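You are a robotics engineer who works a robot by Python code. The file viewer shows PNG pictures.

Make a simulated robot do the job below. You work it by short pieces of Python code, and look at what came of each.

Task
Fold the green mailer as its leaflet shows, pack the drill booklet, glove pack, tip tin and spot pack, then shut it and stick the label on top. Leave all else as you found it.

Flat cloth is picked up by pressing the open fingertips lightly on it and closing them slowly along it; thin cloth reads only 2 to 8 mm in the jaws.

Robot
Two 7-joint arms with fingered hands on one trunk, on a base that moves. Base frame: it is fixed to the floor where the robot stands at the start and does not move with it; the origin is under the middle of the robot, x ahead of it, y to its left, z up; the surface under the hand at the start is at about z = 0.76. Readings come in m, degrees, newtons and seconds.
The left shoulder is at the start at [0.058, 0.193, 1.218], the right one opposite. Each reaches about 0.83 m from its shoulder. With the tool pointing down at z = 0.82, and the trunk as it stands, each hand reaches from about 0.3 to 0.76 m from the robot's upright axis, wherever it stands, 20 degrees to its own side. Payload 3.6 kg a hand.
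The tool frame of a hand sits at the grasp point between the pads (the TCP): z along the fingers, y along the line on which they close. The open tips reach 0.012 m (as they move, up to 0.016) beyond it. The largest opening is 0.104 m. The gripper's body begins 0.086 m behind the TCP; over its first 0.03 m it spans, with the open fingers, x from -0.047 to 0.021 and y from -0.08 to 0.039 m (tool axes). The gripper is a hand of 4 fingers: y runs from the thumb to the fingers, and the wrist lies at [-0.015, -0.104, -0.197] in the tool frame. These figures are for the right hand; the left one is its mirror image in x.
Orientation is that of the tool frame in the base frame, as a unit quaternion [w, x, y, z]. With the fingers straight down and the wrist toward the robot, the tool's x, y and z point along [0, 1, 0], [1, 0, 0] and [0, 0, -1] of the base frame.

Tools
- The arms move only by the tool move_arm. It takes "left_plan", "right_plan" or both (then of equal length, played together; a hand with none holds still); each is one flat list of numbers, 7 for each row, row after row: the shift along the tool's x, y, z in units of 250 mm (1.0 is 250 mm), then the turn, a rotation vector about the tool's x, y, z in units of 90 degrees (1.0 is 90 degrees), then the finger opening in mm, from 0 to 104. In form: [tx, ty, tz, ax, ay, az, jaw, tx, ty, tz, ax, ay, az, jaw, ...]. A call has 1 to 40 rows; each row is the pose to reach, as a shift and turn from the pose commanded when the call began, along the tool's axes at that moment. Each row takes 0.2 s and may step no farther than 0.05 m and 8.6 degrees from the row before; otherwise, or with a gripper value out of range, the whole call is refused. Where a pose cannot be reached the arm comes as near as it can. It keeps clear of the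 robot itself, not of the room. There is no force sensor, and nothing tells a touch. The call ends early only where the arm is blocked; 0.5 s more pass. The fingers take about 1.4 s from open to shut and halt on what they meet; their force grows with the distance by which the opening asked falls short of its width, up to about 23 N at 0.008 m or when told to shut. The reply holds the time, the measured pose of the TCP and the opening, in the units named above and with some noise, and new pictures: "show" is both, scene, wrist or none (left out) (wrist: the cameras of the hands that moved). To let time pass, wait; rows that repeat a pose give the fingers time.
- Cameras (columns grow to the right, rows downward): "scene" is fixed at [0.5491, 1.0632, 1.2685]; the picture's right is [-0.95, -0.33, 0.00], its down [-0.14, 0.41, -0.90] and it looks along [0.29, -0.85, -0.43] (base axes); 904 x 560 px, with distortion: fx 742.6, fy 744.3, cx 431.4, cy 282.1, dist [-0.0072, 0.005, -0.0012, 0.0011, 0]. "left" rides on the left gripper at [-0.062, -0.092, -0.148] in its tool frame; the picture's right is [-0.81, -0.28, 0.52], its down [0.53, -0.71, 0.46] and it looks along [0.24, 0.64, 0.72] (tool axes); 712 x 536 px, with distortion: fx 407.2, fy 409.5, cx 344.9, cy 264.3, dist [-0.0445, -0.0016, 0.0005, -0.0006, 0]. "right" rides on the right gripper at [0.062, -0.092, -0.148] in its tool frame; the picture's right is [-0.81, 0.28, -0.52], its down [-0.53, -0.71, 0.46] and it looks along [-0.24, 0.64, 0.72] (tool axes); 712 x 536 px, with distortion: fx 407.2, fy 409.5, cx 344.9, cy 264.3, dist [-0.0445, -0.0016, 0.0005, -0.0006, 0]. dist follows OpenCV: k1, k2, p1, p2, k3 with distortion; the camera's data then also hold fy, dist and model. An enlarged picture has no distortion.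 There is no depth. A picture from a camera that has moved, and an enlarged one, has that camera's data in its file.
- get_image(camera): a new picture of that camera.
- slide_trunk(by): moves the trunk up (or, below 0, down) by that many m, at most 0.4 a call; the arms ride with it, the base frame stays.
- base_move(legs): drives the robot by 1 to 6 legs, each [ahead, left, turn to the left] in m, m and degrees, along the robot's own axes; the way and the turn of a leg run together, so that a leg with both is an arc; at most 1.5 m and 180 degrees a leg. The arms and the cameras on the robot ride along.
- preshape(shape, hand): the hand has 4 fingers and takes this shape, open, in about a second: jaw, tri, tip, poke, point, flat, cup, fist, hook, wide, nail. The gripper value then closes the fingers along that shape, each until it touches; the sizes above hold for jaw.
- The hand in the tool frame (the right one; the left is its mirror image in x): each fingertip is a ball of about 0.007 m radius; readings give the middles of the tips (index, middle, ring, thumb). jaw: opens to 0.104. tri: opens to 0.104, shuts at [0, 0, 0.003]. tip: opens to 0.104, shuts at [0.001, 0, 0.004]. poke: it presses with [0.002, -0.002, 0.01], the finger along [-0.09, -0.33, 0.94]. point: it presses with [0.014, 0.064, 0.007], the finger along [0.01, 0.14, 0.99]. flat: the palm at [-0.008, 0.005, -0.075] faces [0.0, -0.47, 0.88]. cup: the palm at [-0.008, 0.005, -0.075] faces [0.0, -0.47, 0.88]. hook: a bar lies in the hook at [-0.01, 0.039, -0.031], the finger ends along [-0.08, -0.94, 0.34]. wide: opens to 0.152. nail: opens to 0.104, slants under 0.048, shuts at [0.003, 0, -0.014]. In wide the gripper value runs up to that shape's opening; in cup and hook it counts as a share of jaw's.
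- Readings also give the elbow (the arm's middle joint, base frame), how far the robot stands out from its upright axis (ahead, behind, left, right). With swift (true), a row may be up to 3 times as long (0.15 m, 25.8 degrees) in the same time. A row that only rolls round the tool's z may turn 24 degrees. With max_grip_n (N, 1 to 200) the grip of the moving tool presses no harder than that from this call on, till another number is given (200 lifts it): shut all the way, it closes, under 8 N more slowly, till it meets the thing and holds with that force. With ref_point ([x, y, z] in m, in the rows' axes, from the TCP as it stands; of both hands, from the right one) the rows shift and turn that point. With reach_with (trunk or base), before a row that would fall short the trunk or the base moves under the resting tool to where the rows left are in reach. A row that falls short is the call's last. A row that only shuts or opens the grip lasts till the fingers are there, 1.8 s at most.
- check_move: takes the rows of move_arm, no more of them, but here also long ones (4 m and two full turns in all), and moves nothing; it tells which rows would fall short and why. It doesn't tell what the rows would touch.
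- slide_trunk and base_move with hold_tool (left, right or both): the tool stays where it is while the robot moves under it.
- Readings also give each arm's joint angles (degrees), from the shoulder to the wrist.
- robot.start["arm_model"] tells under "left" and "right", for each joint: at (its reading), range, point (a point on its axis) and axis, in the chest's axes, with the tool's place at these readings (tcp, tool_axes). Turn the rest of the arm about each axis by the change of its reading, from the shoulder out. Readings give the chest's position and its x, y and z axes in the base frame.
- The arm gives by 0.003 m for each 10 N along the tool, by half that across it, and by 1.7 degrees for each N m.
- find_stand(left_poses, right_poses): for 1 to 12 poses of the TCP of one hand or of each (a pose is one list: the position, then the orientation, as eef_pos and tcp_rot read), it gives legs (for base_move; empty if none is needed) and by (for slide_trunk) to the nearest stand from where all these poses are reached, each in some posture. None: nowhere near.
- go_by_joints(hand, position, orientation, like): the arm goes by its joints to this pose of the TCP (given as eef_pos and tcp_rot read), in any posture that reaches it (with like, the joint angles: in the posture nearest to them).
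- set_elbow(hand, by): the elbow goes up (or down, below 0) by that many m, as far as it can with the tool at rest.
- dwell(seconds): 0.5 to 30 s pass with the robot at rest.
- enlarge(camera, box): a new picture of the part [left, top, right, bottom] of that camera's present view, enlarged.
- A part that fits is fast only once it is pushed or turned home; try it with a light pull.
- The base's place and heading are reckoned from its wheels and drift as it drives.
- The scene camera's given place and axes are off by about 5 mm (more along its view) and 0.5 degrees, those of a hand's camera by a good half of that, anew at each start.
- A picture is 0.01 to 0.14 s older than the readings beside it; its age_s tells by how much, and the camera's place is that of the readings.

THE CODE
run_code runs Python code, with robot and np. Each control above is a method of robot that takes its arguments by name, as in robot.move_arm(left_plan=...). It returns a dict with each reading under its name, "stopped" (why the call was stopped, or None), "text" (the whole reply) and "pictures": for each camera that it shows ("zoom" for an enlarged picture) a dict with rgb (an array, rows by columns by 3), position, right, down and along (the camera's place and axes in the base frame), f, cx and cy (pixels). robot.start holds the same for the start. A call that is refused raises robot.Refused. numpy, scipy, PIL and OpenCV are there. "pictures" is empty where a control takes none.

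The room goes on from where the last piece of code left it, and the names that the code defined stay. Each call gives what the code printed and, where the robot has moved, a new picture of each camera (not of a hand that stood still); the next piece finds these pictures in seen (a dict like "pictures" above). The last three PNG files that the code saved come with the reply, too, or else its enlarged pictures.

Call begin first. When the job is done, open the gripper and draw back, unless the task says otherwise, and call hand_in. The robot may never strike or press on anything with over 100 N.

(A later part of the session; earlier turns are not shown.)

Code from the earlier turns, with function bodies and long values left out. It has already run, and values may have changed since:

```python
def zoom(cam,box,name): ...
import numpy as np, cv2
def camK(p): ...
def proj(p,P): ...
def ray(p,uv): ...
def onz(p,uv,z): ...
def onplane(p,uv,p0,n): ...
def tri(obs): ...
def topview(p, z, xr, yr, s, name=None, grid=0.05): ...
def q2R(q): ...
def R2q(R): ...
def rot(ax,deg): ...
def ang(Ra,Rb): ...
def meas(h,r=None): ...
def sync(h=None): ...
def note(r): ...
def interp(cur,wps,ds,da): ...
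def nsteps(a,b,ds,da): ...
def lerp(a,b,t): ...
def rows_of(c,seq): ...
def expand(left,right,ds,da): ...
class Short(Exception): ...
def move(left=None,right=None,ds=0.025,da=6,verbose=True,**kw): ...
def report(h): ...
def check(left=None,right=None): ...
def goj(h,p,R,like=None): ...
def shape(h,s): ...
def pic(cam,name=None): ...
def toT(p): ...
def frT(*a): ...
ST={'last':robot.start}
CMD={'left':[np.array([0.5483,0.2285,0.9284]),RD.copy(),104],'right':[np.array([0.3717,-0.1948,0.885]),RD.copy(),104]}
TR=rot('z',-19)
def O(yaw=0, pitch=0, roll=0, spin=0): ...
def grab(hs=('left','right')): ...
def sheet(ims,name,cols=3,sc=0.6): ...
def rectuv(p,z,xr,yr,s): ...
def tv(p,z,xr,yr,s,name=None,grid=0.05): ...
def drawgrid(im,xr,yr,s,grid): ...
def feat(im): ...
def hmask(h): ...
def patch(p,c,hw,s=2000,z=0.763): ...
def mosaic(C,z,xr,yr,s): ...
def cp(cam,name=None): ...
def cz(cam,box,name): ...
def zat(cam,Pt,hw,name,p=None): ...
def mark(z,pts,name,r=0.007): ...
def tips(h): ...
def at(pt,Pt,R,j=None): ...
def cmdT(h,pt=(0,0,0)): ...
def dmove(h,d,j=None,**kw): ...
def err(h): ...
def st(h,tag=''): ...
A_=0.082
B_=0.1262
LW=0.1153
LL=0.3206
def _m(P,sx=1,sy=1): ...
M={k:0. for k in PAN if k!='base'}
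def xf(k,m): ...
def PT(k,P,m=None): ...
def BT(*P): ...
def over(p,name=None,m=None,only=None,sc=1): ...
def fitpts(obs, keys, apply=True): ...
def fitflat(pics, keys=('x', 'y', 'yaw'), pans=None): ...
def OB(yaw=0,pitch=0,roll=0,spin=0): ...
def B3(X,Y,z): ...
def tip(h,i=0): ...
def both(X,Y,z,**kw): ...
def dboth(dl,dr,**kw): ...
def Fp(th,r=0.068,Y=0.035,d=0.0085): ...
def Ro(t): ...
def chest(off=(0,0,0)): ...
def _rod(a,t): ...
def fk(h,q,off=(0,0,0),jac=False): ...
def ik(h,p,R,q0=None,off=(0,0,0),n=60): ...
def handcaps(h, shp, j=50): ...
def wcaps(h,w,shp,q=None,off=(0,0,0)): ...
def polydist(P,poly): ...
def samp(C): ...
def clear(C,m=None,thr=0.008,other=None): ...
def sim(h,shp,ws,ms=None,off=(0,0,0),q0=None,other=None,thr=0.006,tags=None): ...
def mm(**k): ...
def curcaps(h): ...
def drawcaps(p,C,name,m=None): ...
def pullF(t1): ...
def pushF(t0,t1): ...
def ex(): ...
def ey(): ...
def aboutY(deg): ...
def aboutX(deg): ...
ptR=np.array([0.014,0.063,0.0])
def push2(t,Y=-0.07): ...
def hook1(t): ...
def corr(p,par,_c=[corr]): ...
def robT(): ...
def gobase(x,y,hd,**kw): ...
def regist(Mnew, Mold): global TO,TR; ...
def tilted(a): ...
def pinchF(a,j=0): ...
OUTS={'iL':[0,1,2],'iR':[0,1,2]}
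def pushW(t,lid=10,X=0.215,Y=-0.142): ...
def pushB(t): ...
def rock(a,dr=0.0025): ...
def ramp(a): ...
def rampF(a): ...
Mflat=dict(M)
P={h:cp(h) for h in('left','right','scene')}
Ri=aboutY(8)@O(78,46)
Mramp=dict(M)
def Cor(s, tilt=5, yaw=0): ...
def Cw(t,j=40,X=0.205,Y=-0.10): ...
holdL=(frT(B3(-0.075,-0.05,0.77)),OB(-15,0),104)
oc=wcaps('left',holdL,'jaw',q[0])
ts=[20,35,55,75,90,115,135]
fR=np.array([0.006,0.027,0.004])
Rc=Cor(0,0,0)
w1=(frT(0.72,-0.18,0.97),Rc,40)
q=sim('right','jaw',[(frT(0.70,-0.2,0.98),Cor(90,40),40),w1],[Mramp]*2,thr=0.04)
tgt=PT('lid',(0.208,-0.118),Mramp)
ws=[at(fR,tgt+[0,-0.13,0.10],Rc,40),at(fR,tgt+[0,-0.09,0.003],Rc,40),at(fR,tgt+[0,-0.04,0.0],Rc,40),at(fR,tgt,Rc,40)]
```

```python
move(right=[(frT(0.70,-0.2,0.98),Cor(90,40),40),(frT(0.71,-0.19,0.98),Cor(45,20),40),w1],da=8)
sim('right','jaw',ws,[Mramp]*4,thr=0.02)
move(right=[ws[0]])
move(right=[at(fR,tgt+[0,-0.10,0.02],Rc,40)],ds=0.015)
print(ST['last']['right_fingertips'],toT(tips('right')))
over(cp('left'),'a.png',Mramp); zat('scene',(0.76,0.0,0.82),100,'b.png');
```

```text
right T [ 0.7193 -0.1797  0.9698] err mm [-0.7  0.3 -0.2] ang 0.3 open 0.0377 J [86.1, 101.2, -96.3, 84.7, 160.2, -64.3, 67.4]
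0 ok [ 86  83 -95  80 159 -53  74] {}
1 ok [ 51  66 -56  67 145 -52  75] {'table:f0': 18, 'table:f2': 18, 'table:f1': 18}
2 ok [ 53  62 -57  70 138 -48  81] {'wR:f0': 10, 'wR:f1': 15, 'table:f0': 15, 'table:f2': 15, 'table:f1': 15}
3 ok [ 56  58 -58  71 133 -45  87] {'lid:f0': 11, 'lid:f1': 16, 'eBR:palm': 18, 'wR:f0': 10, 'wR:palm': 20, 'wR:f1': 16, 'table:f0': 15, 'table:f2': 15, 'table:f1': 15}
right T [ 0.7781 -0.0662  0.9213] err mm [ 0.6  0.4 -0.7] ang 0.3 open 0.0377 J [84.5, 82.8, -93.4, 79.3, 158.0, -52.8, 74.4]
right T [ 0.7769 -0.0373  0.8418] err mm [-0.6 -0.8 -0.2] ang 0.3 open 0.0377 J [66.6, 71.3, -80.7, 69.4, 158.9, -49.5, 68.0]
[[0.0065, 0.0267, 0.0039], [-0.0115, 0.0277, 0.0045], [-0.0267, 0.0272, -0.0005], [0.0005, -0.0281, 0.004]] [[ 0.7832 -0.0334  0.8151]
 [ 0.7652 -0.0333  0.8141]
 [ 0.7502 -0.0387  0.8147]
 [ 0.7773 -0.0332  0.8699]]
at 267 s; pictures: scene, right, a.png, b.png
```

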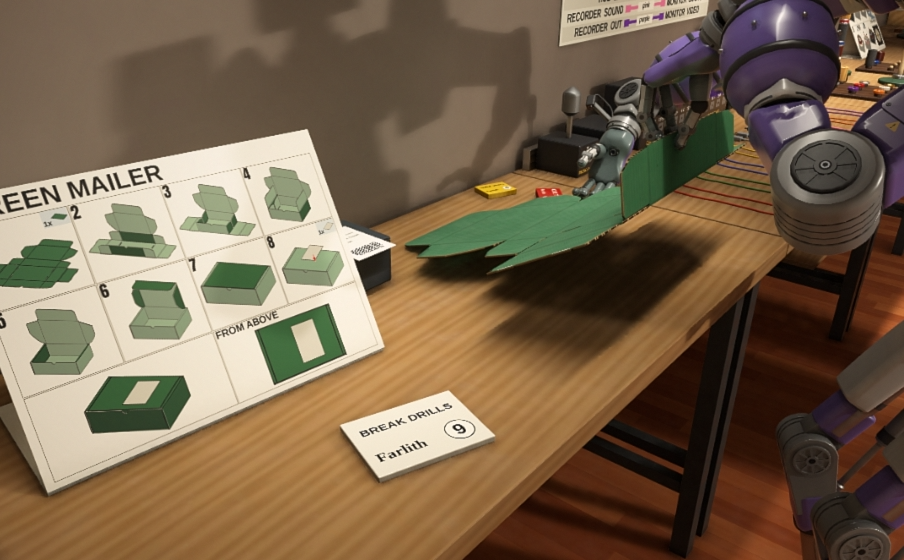

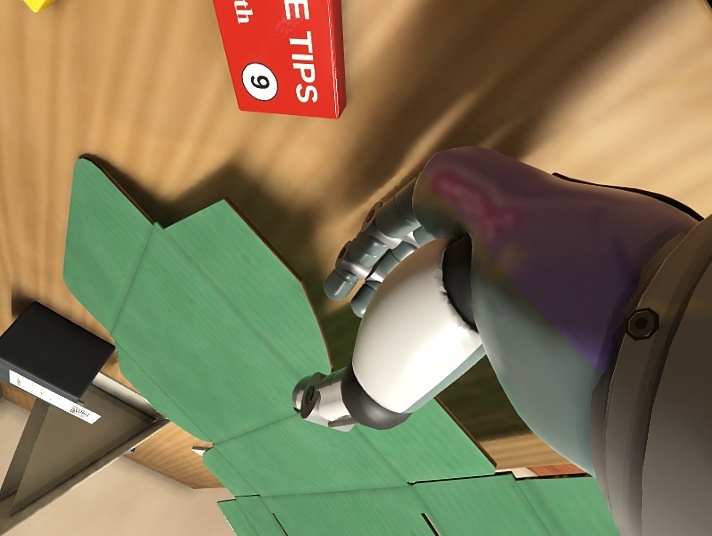

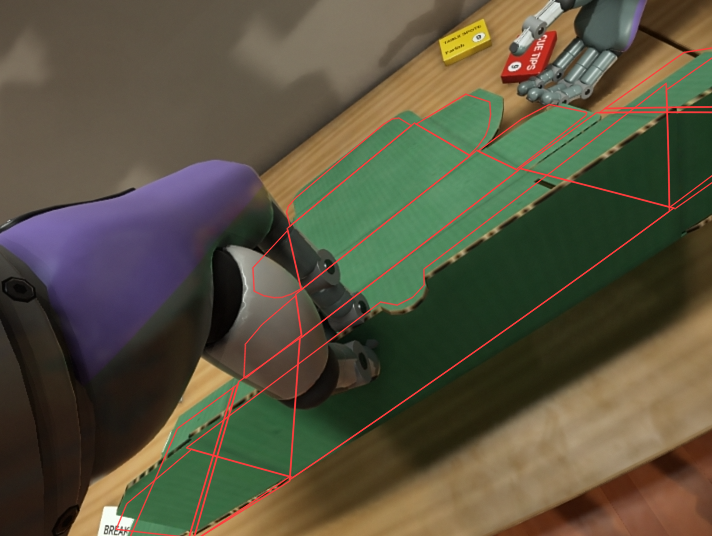

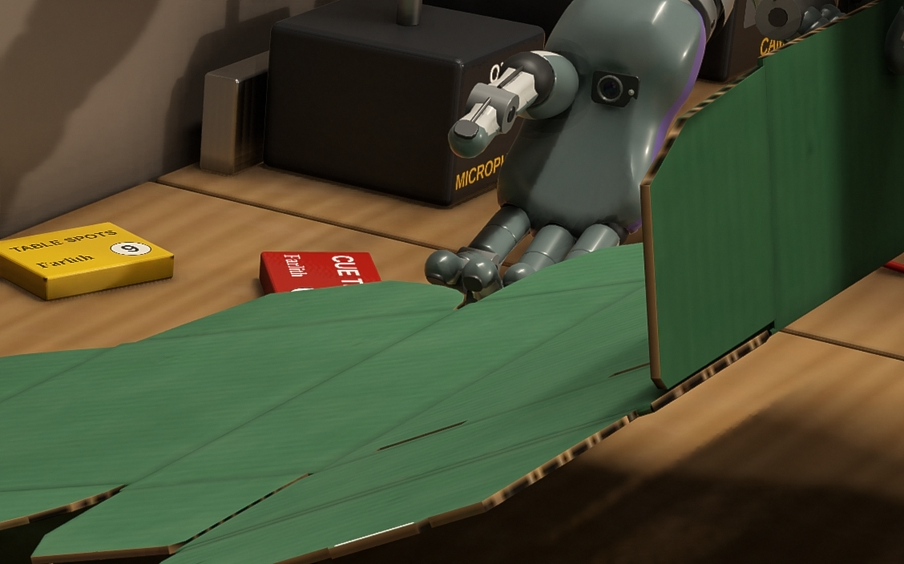

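```python
Mplan=dict(M); M.update(Mramp)
P={h:cp(h) for h in('left','right','scene')}
fitpts([(P['left'],'base',(A_,-B_),(529,172)),(P['left'],'sR',(0.083,-0.2045),(600,119)),(P['left'],'wR',(0.291,-0.184),(481,90)),(P['left'],'lid',(LL,-LW),(421,119)),(P['left'],'lid',(0.16,-LW),(482,151)),(P['left'],'eBR',(0.141,-0.2),(563,103)),
 (P['left'],'F',(-0.160,0.011),(380,309)),(P['left'],'F',(-0.160,-0.011),(424,276)),
 (P['right'],'base',(A_,-B_),(408,483)),(P['right'],'lid',(LL,-LW),(157,222)),(P['right'],'wR',(0.291,-0.184),(224,198)),(P['right'],'wR',(0.231,-0.184),(303,281)),(P['right'],'lid',(0.16,LW),(214,444)),
 (P['scene'],'iL',(0.076,0.2865),(487,273)),(P['scene'],'sL',(-0.083,0.2045),(624,220))],['x','y','yaw','dz','pitch','roll','B','lid','F','sR','sL','wR'])
Mramp=dict(M); print(clear(curcaps('right'),thr=0.04))
tgt=PT('lid',(0.208,-0.118),Mramp); print(tgt); tgt[2]=0.795
ws=[at(fR,tgt+[0,-0.09,0.003],Rc,40),at(fR,tgt+[0,-0.04,0.0],Rc,40),at(fR,tgt,Rc,40)]
sim('right','jaw',ws,[Mramp]*4,thr=0.015)
move(right=ws,ds=0.012)
over(cp('left'),'a.png',Mramp); over(cp('right'),'b.png',Mramp);
```

```text
{'x': 0.5854, 'y': 0.1759, 'yaw': 0.2687, 'dz': 0.1352, 'pitch': 30.6546, 'roll': 0.2296, 'B': 12.8434, 'lid': -0.3088, 'F': 68.1955, 'sR': 0.6279, 'sL': 1.9486, 'wR': -2.9289} res mm [ 1.2  0.3  9.3 -4.5 -3.2  3.7  5.9  0.3 -3.8  2.6 -1.1  2.   0.1 -0.6  0.2  0.4 -0.9 -0.1 -2.6  2.3 -1.4 -0.5 -3.5 -1.   0.5  1.8 -0.6  0.3 -3.2
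  1.3]
{'eBR:f2': 34, 'wR:f0': 22, 'wR:f2': 40, 'wR:f1': 30, 'table:f0': 35, 'table:f2': 35, 'table:f1': 35, 'tin:f0': 40}
[0.7761 0.0586 0.8165]
0 ok [ 51  68 -60  68 148 -51  72] {}
1 ok [ 53  64 -59  71 141 -47  79] {'wR:f0': 9, 'wR:f1': 15}
2 ok [ 56  60 -60  72 136 -44  85] {'lid:f0': 12, 'wR:f0': 11}
right T [0.7688 0.0516 0.8203] err mm [-1.4 -2.8 -1.7] ang 0.3 open 0.0377 J [60.4, 61.8, -68.0, 72.9, 141.7, -41.5, 82.5]
at 269 s; pictures: scene, right, a.png, b.png
```

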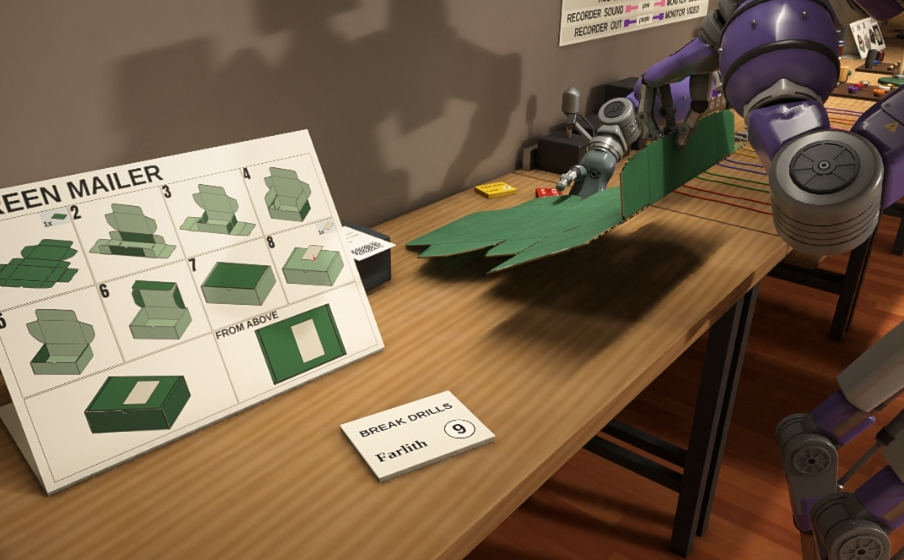

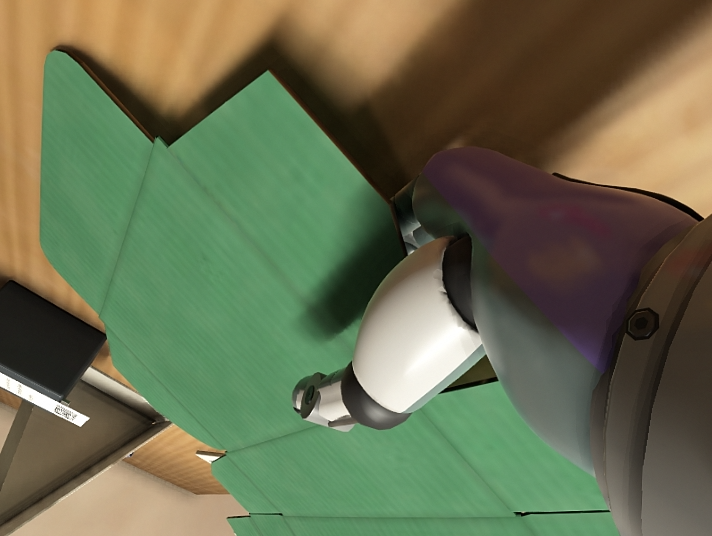

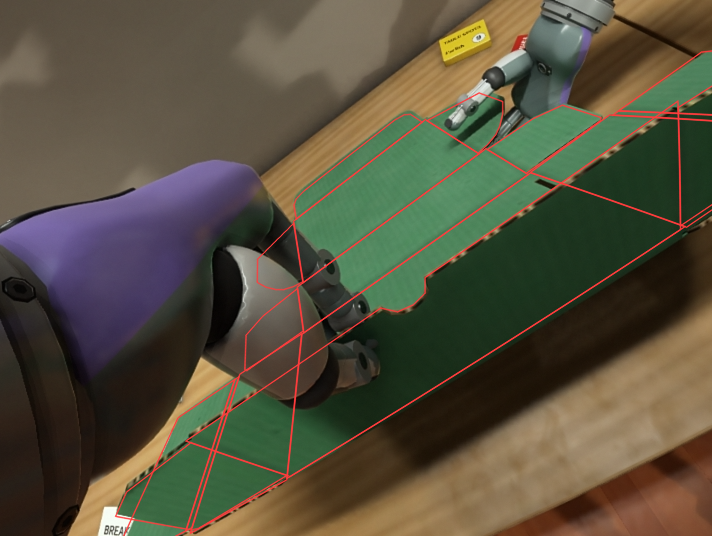

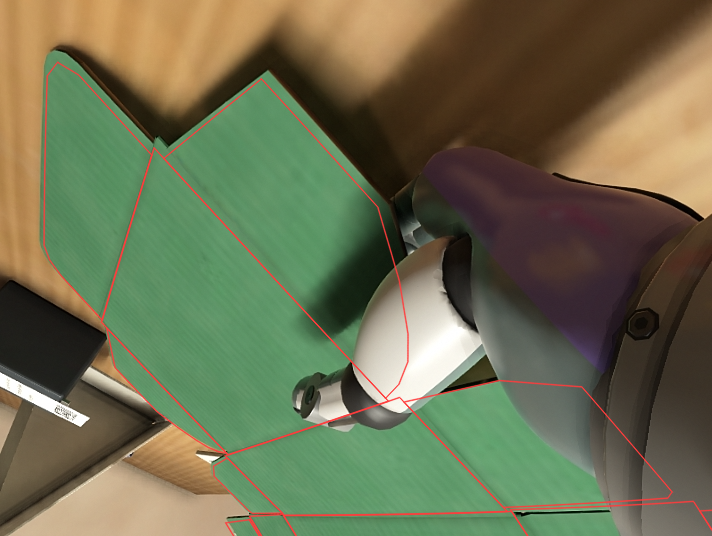

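```python
M.update(Mflat); M.update(B=0,lid=0,F=87,pitch=0,roll=0,dz=0,sL=0,sR=0,wR=0)
path=[]
for a in np.linspace(20,0,11):
    w=rampF(a); path.append((w[0]+TR@np.array([-0.045-0.003*(1-a/20),0,0.002]),OB(2,np.interp(a,[0,23],[18,-3])),0))
sim('left','jaw',path[::5],thr=-1)
move(left=path,ds=0.012); st('left')
move(left=[(None,None,50)],max_grip_n=200)
M.update(x=0.555,y=0.175,yaw=0)
P={h:cp(h) for h in('left','right','scene')}
over(P['left'],'a.png',mm(B=18));over(P['scene'],'b.png',mm(B=18));over(P['right'],'c.png',mm(B=18));
```

```text
0 ok [  76   26  -60  136   39 -100   52] {}
1 ok [ 56  37 -67 142  12 -83  50] {}
2 ok [ 40  45 -72 134 -15 -58  57] {}
left T [0.4672 0.2084 0.8301] err mm [ 1.  -1.   2.9] ang 0.4 open 0.0001 J [36.0, 43.6, -67.5, 134.4, -14.3, -57.6, 53.7]
 left err [ 1.  -1.   2.9] idx [0.4688 0.1986 0.8268] thumb [0.458  0.2076 0.825 ] f [-0.0097, 0.0007, 0.0038] [-0.001, -0.0103, 0.002]
left T [0.4673 0.2085 0.8302] err mm [ 1.  -0.9  3. ] ang 0.4 open 0.0494 J [36.0, 43.6, -67.4, 134.4, -14.2, -57.6, 53.6]
at 276 s; pictures: scene, right, left, a.png, b.png, c.png
```

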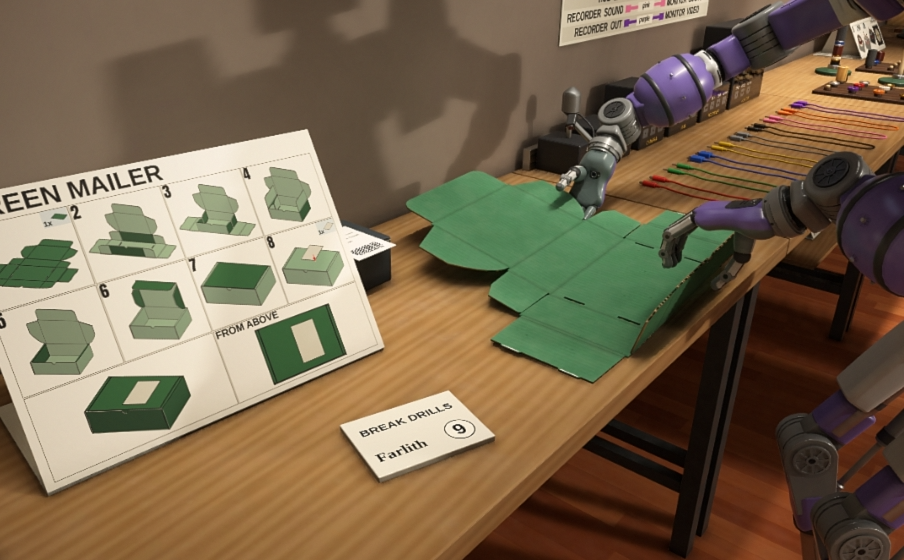

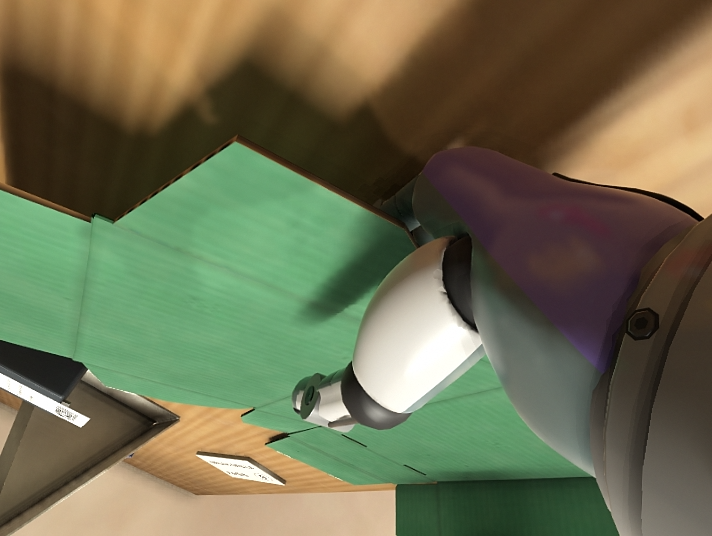

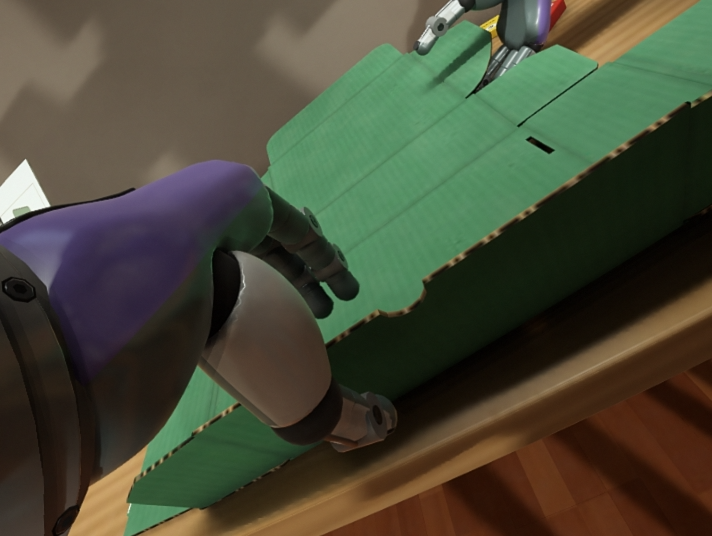

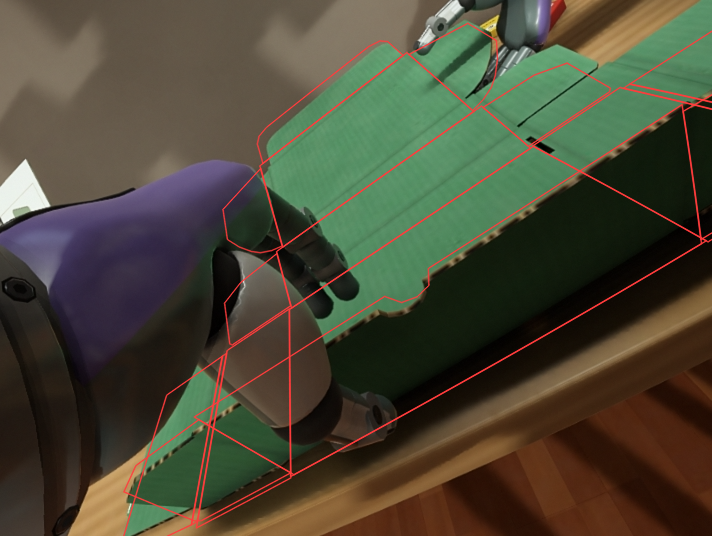

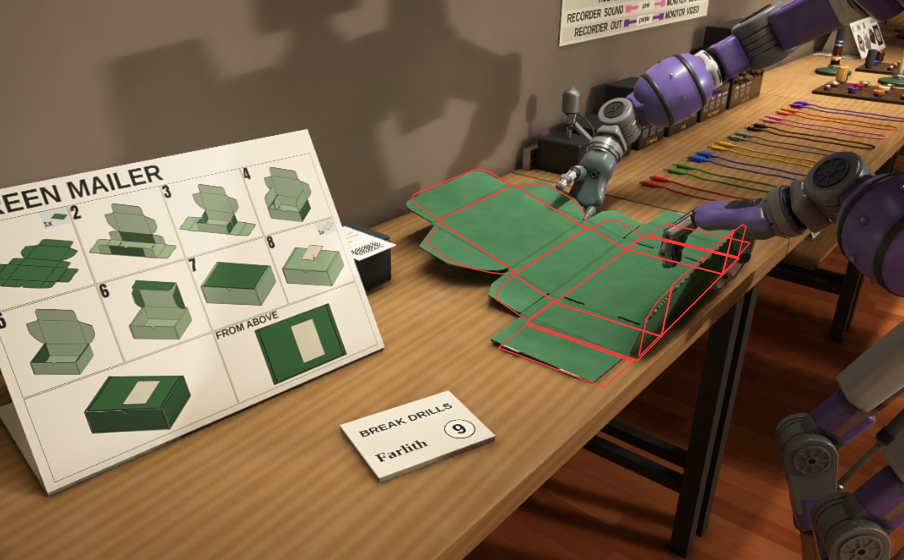

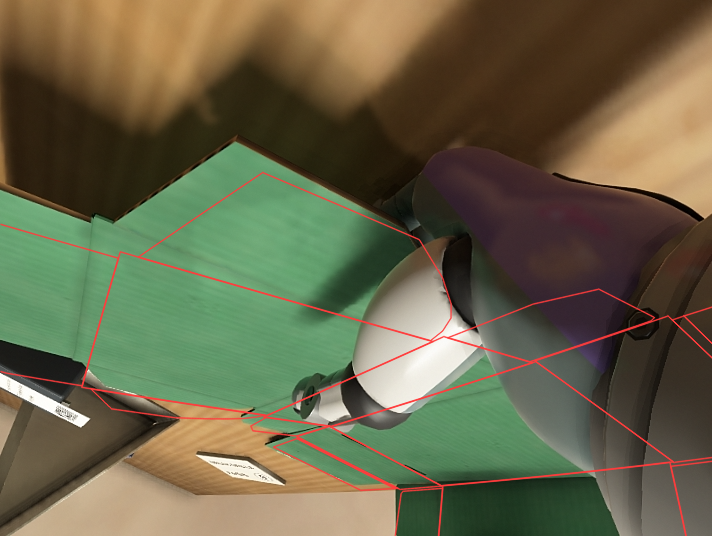

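```python
M.update(x=0.563,y=0.175,yaw=0,F=76,B=18)
for pt in (0,5):
    holdL=(frT(B3(-0.082,-0.04,0.7745-0.06*np.sin(np.radians(pt)))),OB(-10,pt),104)
    sim('left','jaw',[holdL,holdL],[{},{'B':133,'lid':5}],thr=0.01)
holdL=(frT(B3(-0.082,-0.04,0.7745)),OB(-10,0),104)
move(left=[(CMD['left'][0]+[0,0,0.04],OB(-3,8),104)])
move(left=[(holdL[0]+[0,0,0.095],holdL[1],104)])
move(left=[(holdL[0]+[0,0,0.012],holdL[1],104)],ds=0.015)
move(left=[(holdL[0]+[0,0,-0.002],holdL[1],104)],ds=0.005); st('left'); print(toT(tips('left')))
P={h:cp(h) for h in('left','right','scene')}
over(P['left'],'a.png');over(P['scene'],'b.png');over(P['right'],'c.png');
```

```text
0 ok [ 46  26 -74 121   5 -71  41] {'base:f0': 0, 'base:f2': 0, 'base:f1': 0, 'F:thb': 9, 'table:f0': 3, 'table:f2': 3, 'table:f1': 3}
1 ok [ 46  26 -74 121   5 -71  41] {'base:f0': 0, 'base:f2': 0, 'base:f1': 0, 'F:thb': 9, 'lid:palm': 6, 'tuck:flange': -5, 'table:f0': 3, 'table:f2': 3, 'table:f1': 3}
0 ok [ 43  28 -75 121  -1 -65  43] {'base:f0': 0, 'base:f2': 0, 'base:f1': 0, 'table:f0': 3, 'table:f2': 3, 'table:f1': 3}
1 ok [ 43  28 -75 121  -1 -65  43] {'base:f0': 0, 'base:f2': 0, 'base:f1': 0, 'table:f0': 3, 'table:f2': 3, 'table:f1': 3}
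left T [0.4684 0.2081 0.8694] err mm [ 2.1 -1.3  2.2] ang 0.7 open 0.0955 J [47.6, 40.5, -66.1, 140.2, 6.9, -75.0, 47.1]
left T [0.4823 0.1338 0.8736] err mm [ 1.3 -1.2  4.1] ang 0.1 open 0.0958 J [54.3, 23.2, -71.1, 133.7, 14.2, -89.2, 42.6]
left T [0.481  0.1323 0.7901] err mm [-0.  -2.7  3.6] ang 0.3 open 0.0958 J [48.1, 25.9, -75.5, 122.5, 6.1, -73.5, 42.6]
left T [0.4821 0.1335 0.7777] err mm [ 1.1 -1.5  5.2] ang 0.5 open 0.0958 J [47.2, 26.0, -75.8, 120.6, 4.9, -71.0, 42.7]
 left err [ 1.1 -1.5  5.2] idx [0.5362 0.1179 0.7745] thumb [0.4236 0.1426 0.7763] f [-0.006, 0.0559, 0.0037] [-0.0012, -0.0592, 0.0009]
[[0.5362 0.1179 0.7745]
 [0.5416 0.1342 0.7757]
 [0.5461 0.15   0.7789]
 [0.4236 0.1426 0.7763]]
at 283 s; pictures: scene, right, left, a.png, b.png, c.png
```

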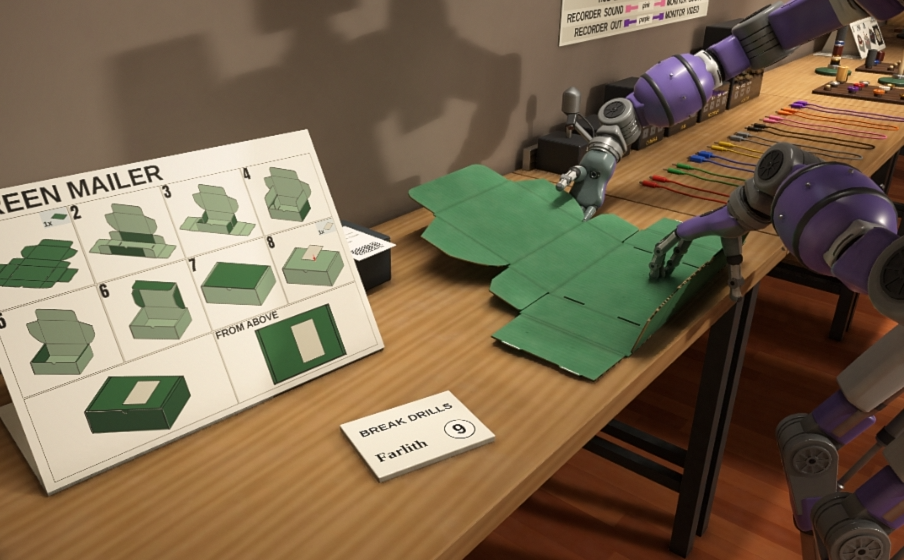

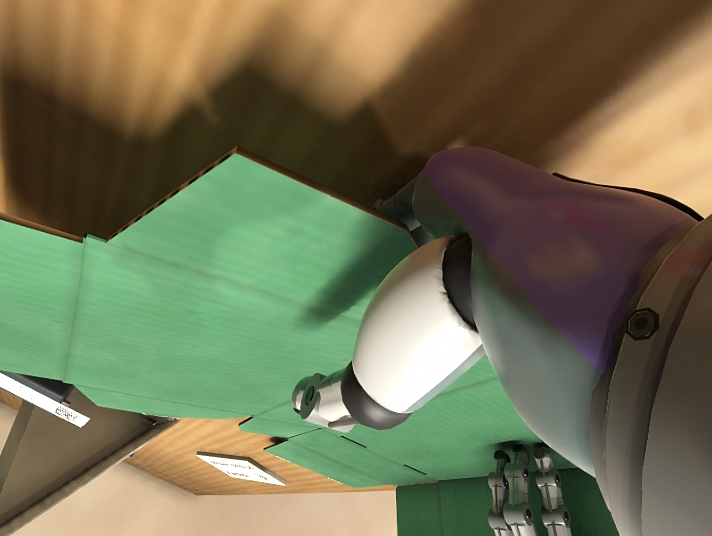

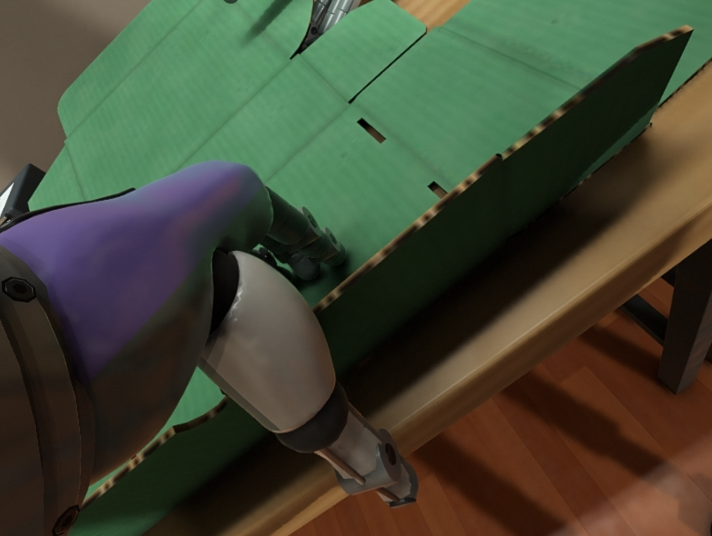

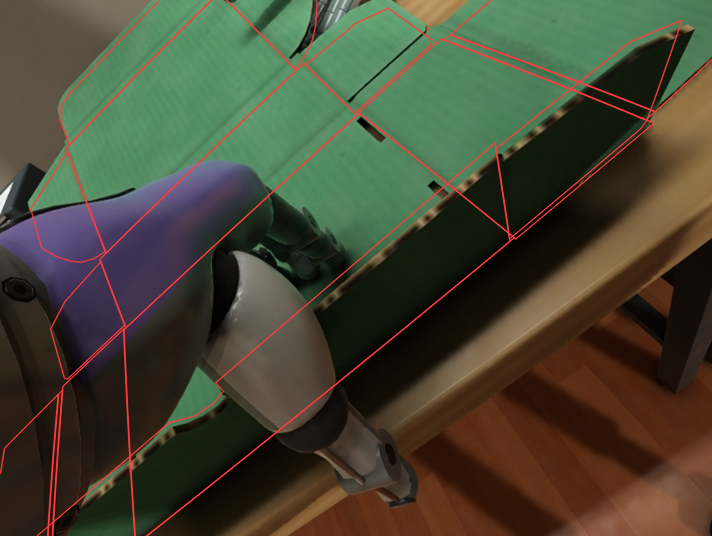

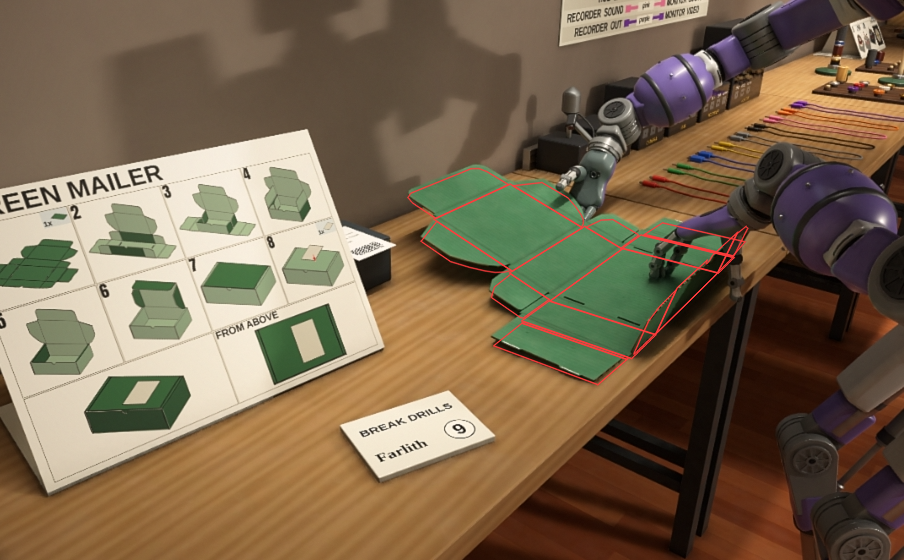

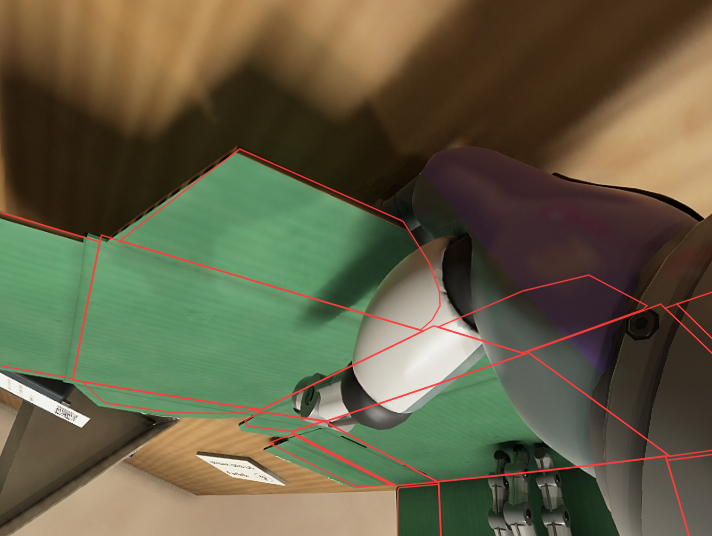

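```python
for i in range(3):
    dmove('left',(0,0,-0.003),verbose=False); st('left'); print(toT(tips('left'))[:,2])
P={h:cp(h) for h in('left','right','scene')}
fitflat([P['left'],P['scene'],P['right']],pans=OUTS)
over(P['left'],'a.png');over(P['scene'],'b.png');over(P['right'],'c.png');
```

```text
left err [ 1.4 -2.6  5.8] idx [0.538  0.1168 0.7728] thumb [0.4239 0.1416 0.7734] f [-0.0057, 0.0574, 0.0034] [-0.0012, -0.0592, 0.0009]
[0.7728 0.7723 0.7771 0.7734]
 left err [ 1.4 -1.6  7.8] idx [0.538  0.1178 0.7721] thumb [0.4239 0.1425 0.7721] f [-0.0057, 0.0574, 0.0034] [-0.0012, -0.0592, 0.0009]
[0.7721 0.7715 0.7763 0.7721]
 left err [ 3.  -1.4  9.6] idx [0.5396 0.1179 0.7712] thumb [0.4255 0.1428 0.7707] f [-0.0057, 0.0574, 0.0034] [-0.0012, -0.0592, 0.0009]
[0.7712 0.7706 0.7753 0.7707]
fit 88 rms 0.49 {'x': 0.5666, 'y': 0.1738, 'yaw': -0.681}
at 287 s; pictures: scene, right, left, a.png, b.png, c.png
```

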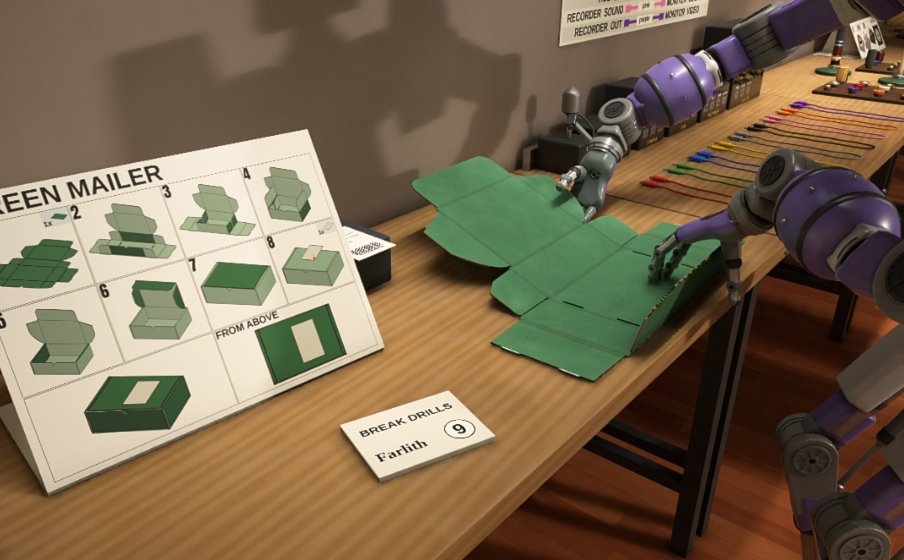

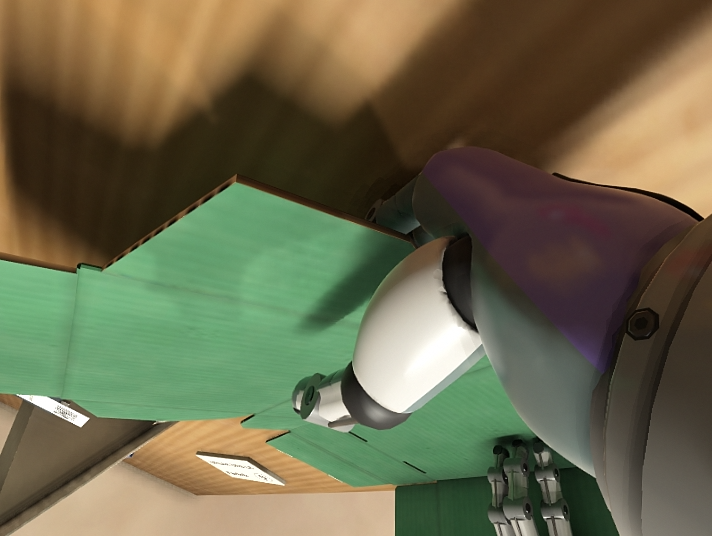

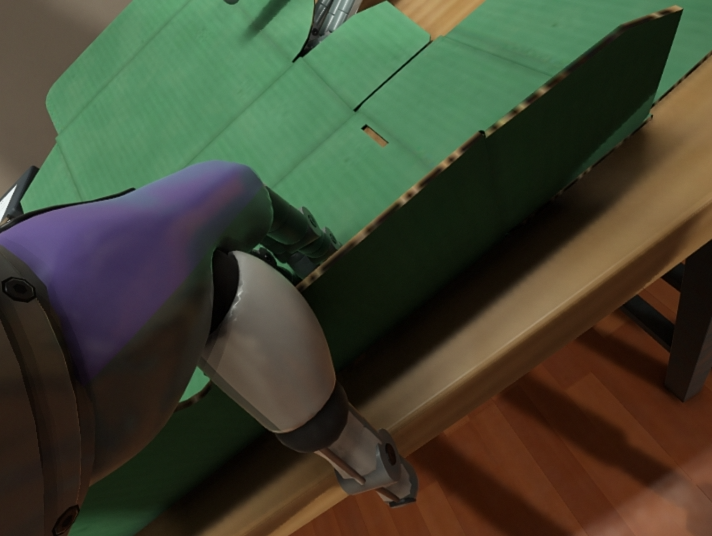

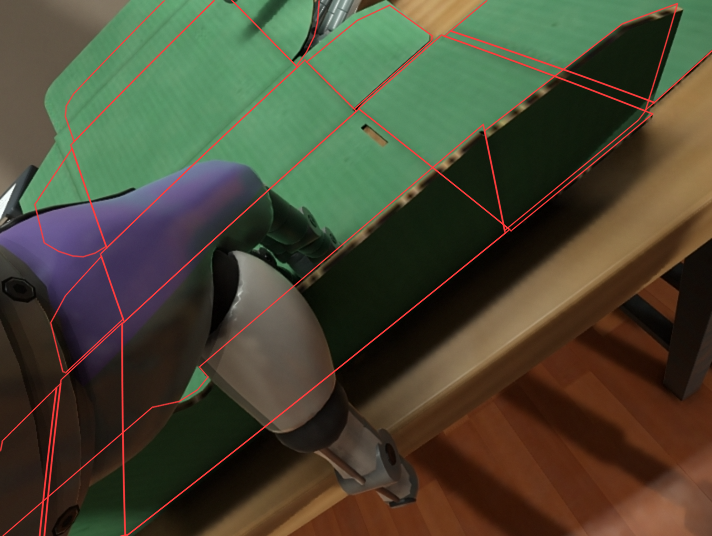

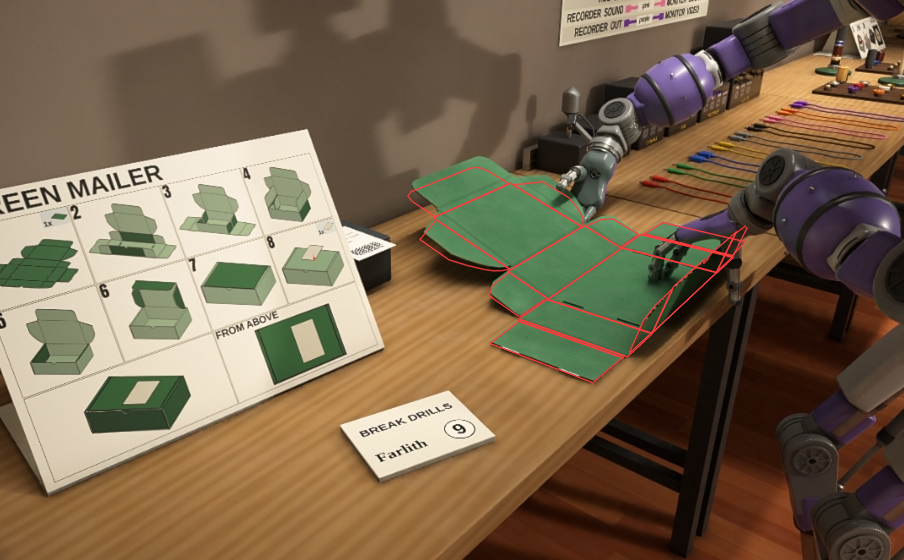

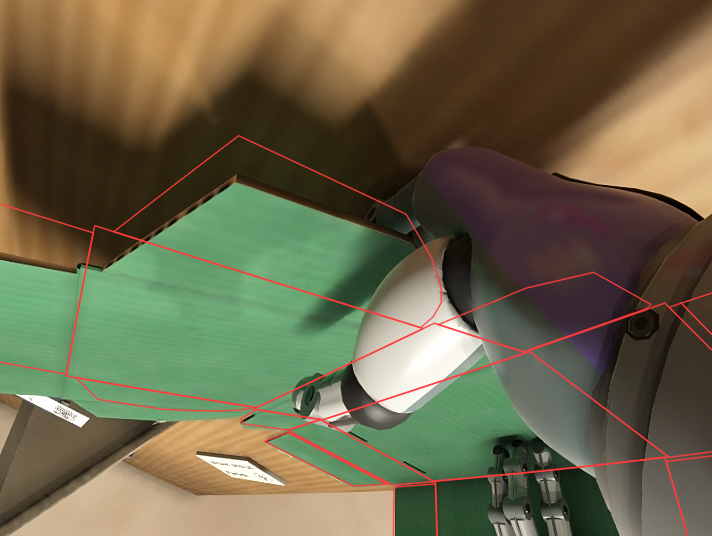

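```python
rg=np.array([-0.027,0.027,0.0])
def Cw(t,j=40):
    s=np.interp(t,[20,40,95,135],[12,40,95,112]); R=Cor(s,np.interp(t,[20,60,135],[0,4,8]))
    return at(rg,PT('B',(0.163,-0.114,-0.0085),mm(B=t)),R,j)
oc=wcaps('left',(meas('left')[0],meas('left')[1],104),'jaw',ST['last']['left_joint angles'])
ts=[22,35,55,75,90,115,134]
sim('right','jaw',[Cw(t) for t in ts],[{'B':t,'lid':3} for t in ts],tags=ts,other=oc,thr=0.012)
move(right=[Cw(t) for t in range(25,91,5)],ds=0.012); print(err('left'))
M['B']=90
P={h:cp(h) for h in('left','right','scene')}
over(P['left'],'a.png');over(P['scene'],'b.png');
```

```text
22 ok [ 47  65 -59  87 138 -23  73] {'B:f2': 0, 'lid:f0': 6, 'lid:f2': 0, 'lid:f1': 3, 'eBR:f2': 3, 'eBR:palm': 1, 'wR:f0': 7, 'wR:f2': 1, 'wR:f1': 4, 'table:f2': 5, 'table:palm': 10, 'table:f1': 10}
35 ok [ 33  67 -48  98 130  -7  64] {'B:f2': 0, 'lid:f0': 3, 'lid:f2': 0, 'lid:f1': 1, 'eBR:f2': 3, 'eBR:palm': 2, 'wR:f0': 4, 'wR:f2': 1, 'wR:f1': 2}
55 ok [ 14  64 -31 109 117   7  52] {'B:f2': 0, 'lid:f0': 2, 'lid:f2': 0, 'lid:f1': 1, 'eBR:f2': 3, 'eBR:palm': 4, 'wR:f0': 3, 'wR:f2': 1, 'wR:f1': 2}
75 ok [  1  57 -22 112  84  15  58] {'B:f2': 0, 'B:f1': 12, 'lid:f0': 2, 'lid:f2': 0, 'lid:f1': 1, 'eBR:f2': 4, 'eBR:palm': 7, 'wR:f0': 3, 'wR:f2': 1, 'wR:palm': 12, 'wR:f1': 2}
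90 ok [  1  56 -28 110  68  28  57] {'B:f2': 0, 'B:f1': 12, 'lid:f0': 2, 'lid:f2': 0, 'lid:f1': 1, 'eBR:f2': 4, 'eBR:palm': 8, 'wR:f0': 3, 'wR:f2': 1, 'wR:palm': 11, 'wR:f1': 2}
115 ok [ -1  53 -32 107  56  39  52] {'B:f2': -1, 'lid:f0': 8, 'lid:f2': -1, 'lid:f1': 4, 'eBR:f2': 3, 'eBR:palm': 11, 'wR:f0': 10, 'wR:f2': 0, 'wR:f1': 5}
134 ok [  0  50 -36 102  48  46  49] {'B:f2': -1, 'lid:f2': -1, 'lid:f1': 6, 'eBR:f2': 3, 'wR:f2': 0, 'wR:f1': 8}
right T [0.6276 0.0596 0.8711] err mm [-1.2 -2.1  0.9] ang 0.7 open 0.0379 J [-6.5, 12.3, 12.6, 110.5, 110.5, -28.7, -10.4]
[ 2.7124 -1.4846  9.5   ]
at 295 s; pictures: scene, right, a.png, b.png
```

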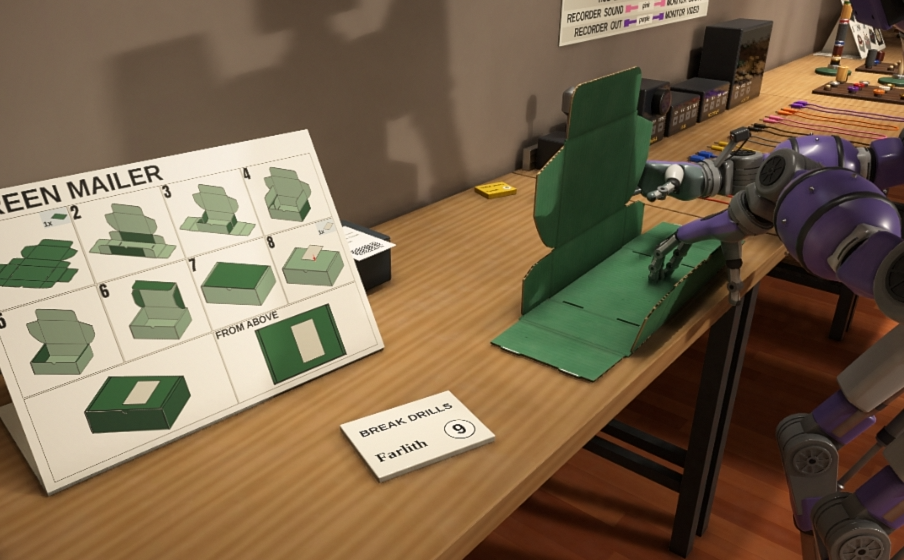

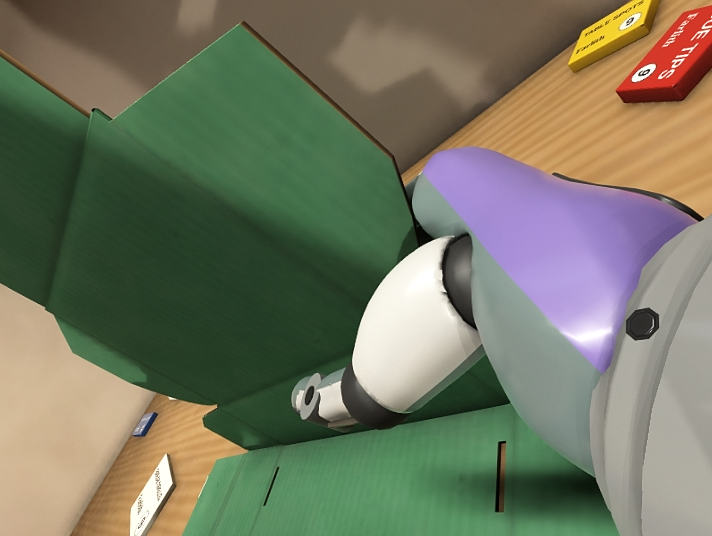

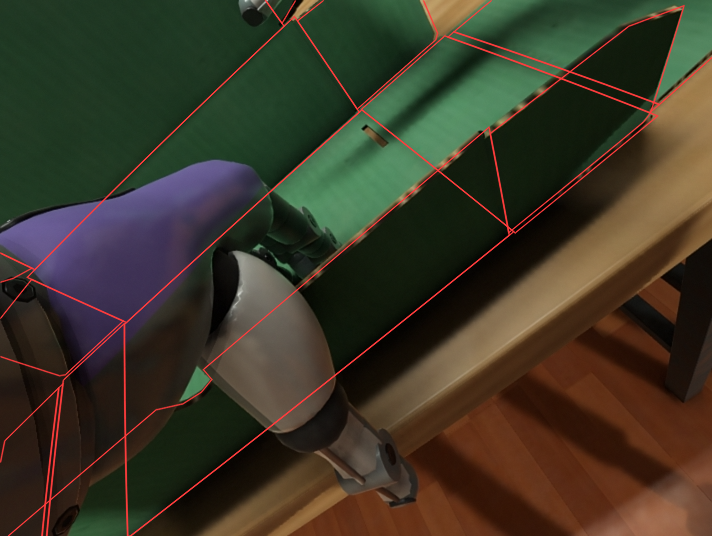

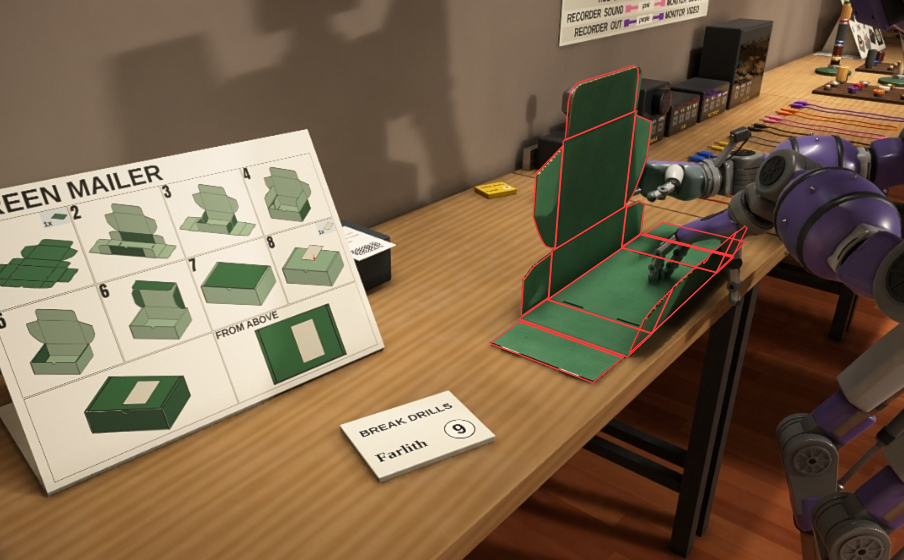

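```python
r=note(robot.set_elbow(hand='right',by=0.06)); print(r['right_joint angles'],r['stopped'])
ts=[100,115,135]
sim('right','jaw',[Cw(t) for t in ts],[{'B':t,'lid':3} for t in ts],tags=ts,other=oc,thr=0.025)
move(right=[Cw(t) for t in range(95,121,5)],ds=0.01); print(err('left')); print(clear(curcaps('right'),mm(B=120),0.02))
over(cp('scene'),'a.png',mm(B=120))
move(right=[Cw(t) for t in range(123,136,3)],ds=0.01); print(err('left'))
za=zat('scene',(0.6,0.3,0.86),150,'b.png'); over(za,'b.png',mm(B=135));
```

```text
[-8.4, 31.1, -1.4, 110.6, 161.4, -13.7, -50.7] None
100 ok [ -9  23   3 109 149 -22 -49] {'B:f2': 0, 'B:f1': 12, 'lid:f0': 3, 'lid:f2': 0, 'lid:f1': 1, 'eBR:f2': 4, 'eBR:palm': 9, 'eBR:f1': 17, 'wR:f0': 5, 'wR:f2': 1, 'wR:palm': 11, 'wR:f1': 3}
115 ok [-11  15   7 107 141 -31 -52] {'B:f2': -1, 'B:f1': 13, 'lid:f0': 8, 'lid:f2': -1, 'lid:f1': 4, 'eBR:f2': 3, 'eBR:palm': 11, 'eBR:f1': 18, 'wR:f0': 10, 'wR:f2': 0, 'wR:palm': 13, 'wR:f1': 5}
135 ok [-11   6  12 102 137 -44 -61] {'B:f2': -1, 'B:f1': 14, 'lid:f0': 14, 'lid:f2': -1, 'lid:th': 19, 'lid:f1': 7, 'eBR:f2': 3, 'eBR:palm': 12, 'eBR:f1': 19, 'wR:th': 19, 'wR:f1': 8, 'wR:f2': 0, 'wR:f0': 16, 'wR:thb': 13, 'wR:palm': 17, 'iR:flange': 19, 'table:flange': 18}
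right T [0.5804 0.0616 0.8559] err mm [-0.5 -0.3  0.6] ang 0.5 open 0.0394 J [-11.6, 14.8, 6.2, 106.5, 144.4, -32.3, -58.2]
[ 2.7454 -1.8956  9.9   ]
{'B:f2': -1, 'B:f1': 13, 'lid:f0': 8, 'lid:f2': -1, 'lid:f1': 4, 'eBR:f2': 3, 'eBR:palm': 11, 'eBR:f1': 18, 'wR:f0': 10, 'wR:f2': 0, 'wR:palm': 13, 'wR:f1': 5}
right T [0.5596 0.0618 0.842 ] err mm [-1.2 -0.1  1.6] ang 0.1 open 0.0401 J [-11.4, 10.3, 8.1, 101.9, 143.4, -41.4, -66.2]
[ 3.0606 -1.5783  9.6   ]
at 303 s; pictures: scene, right, a.png, b.png
```

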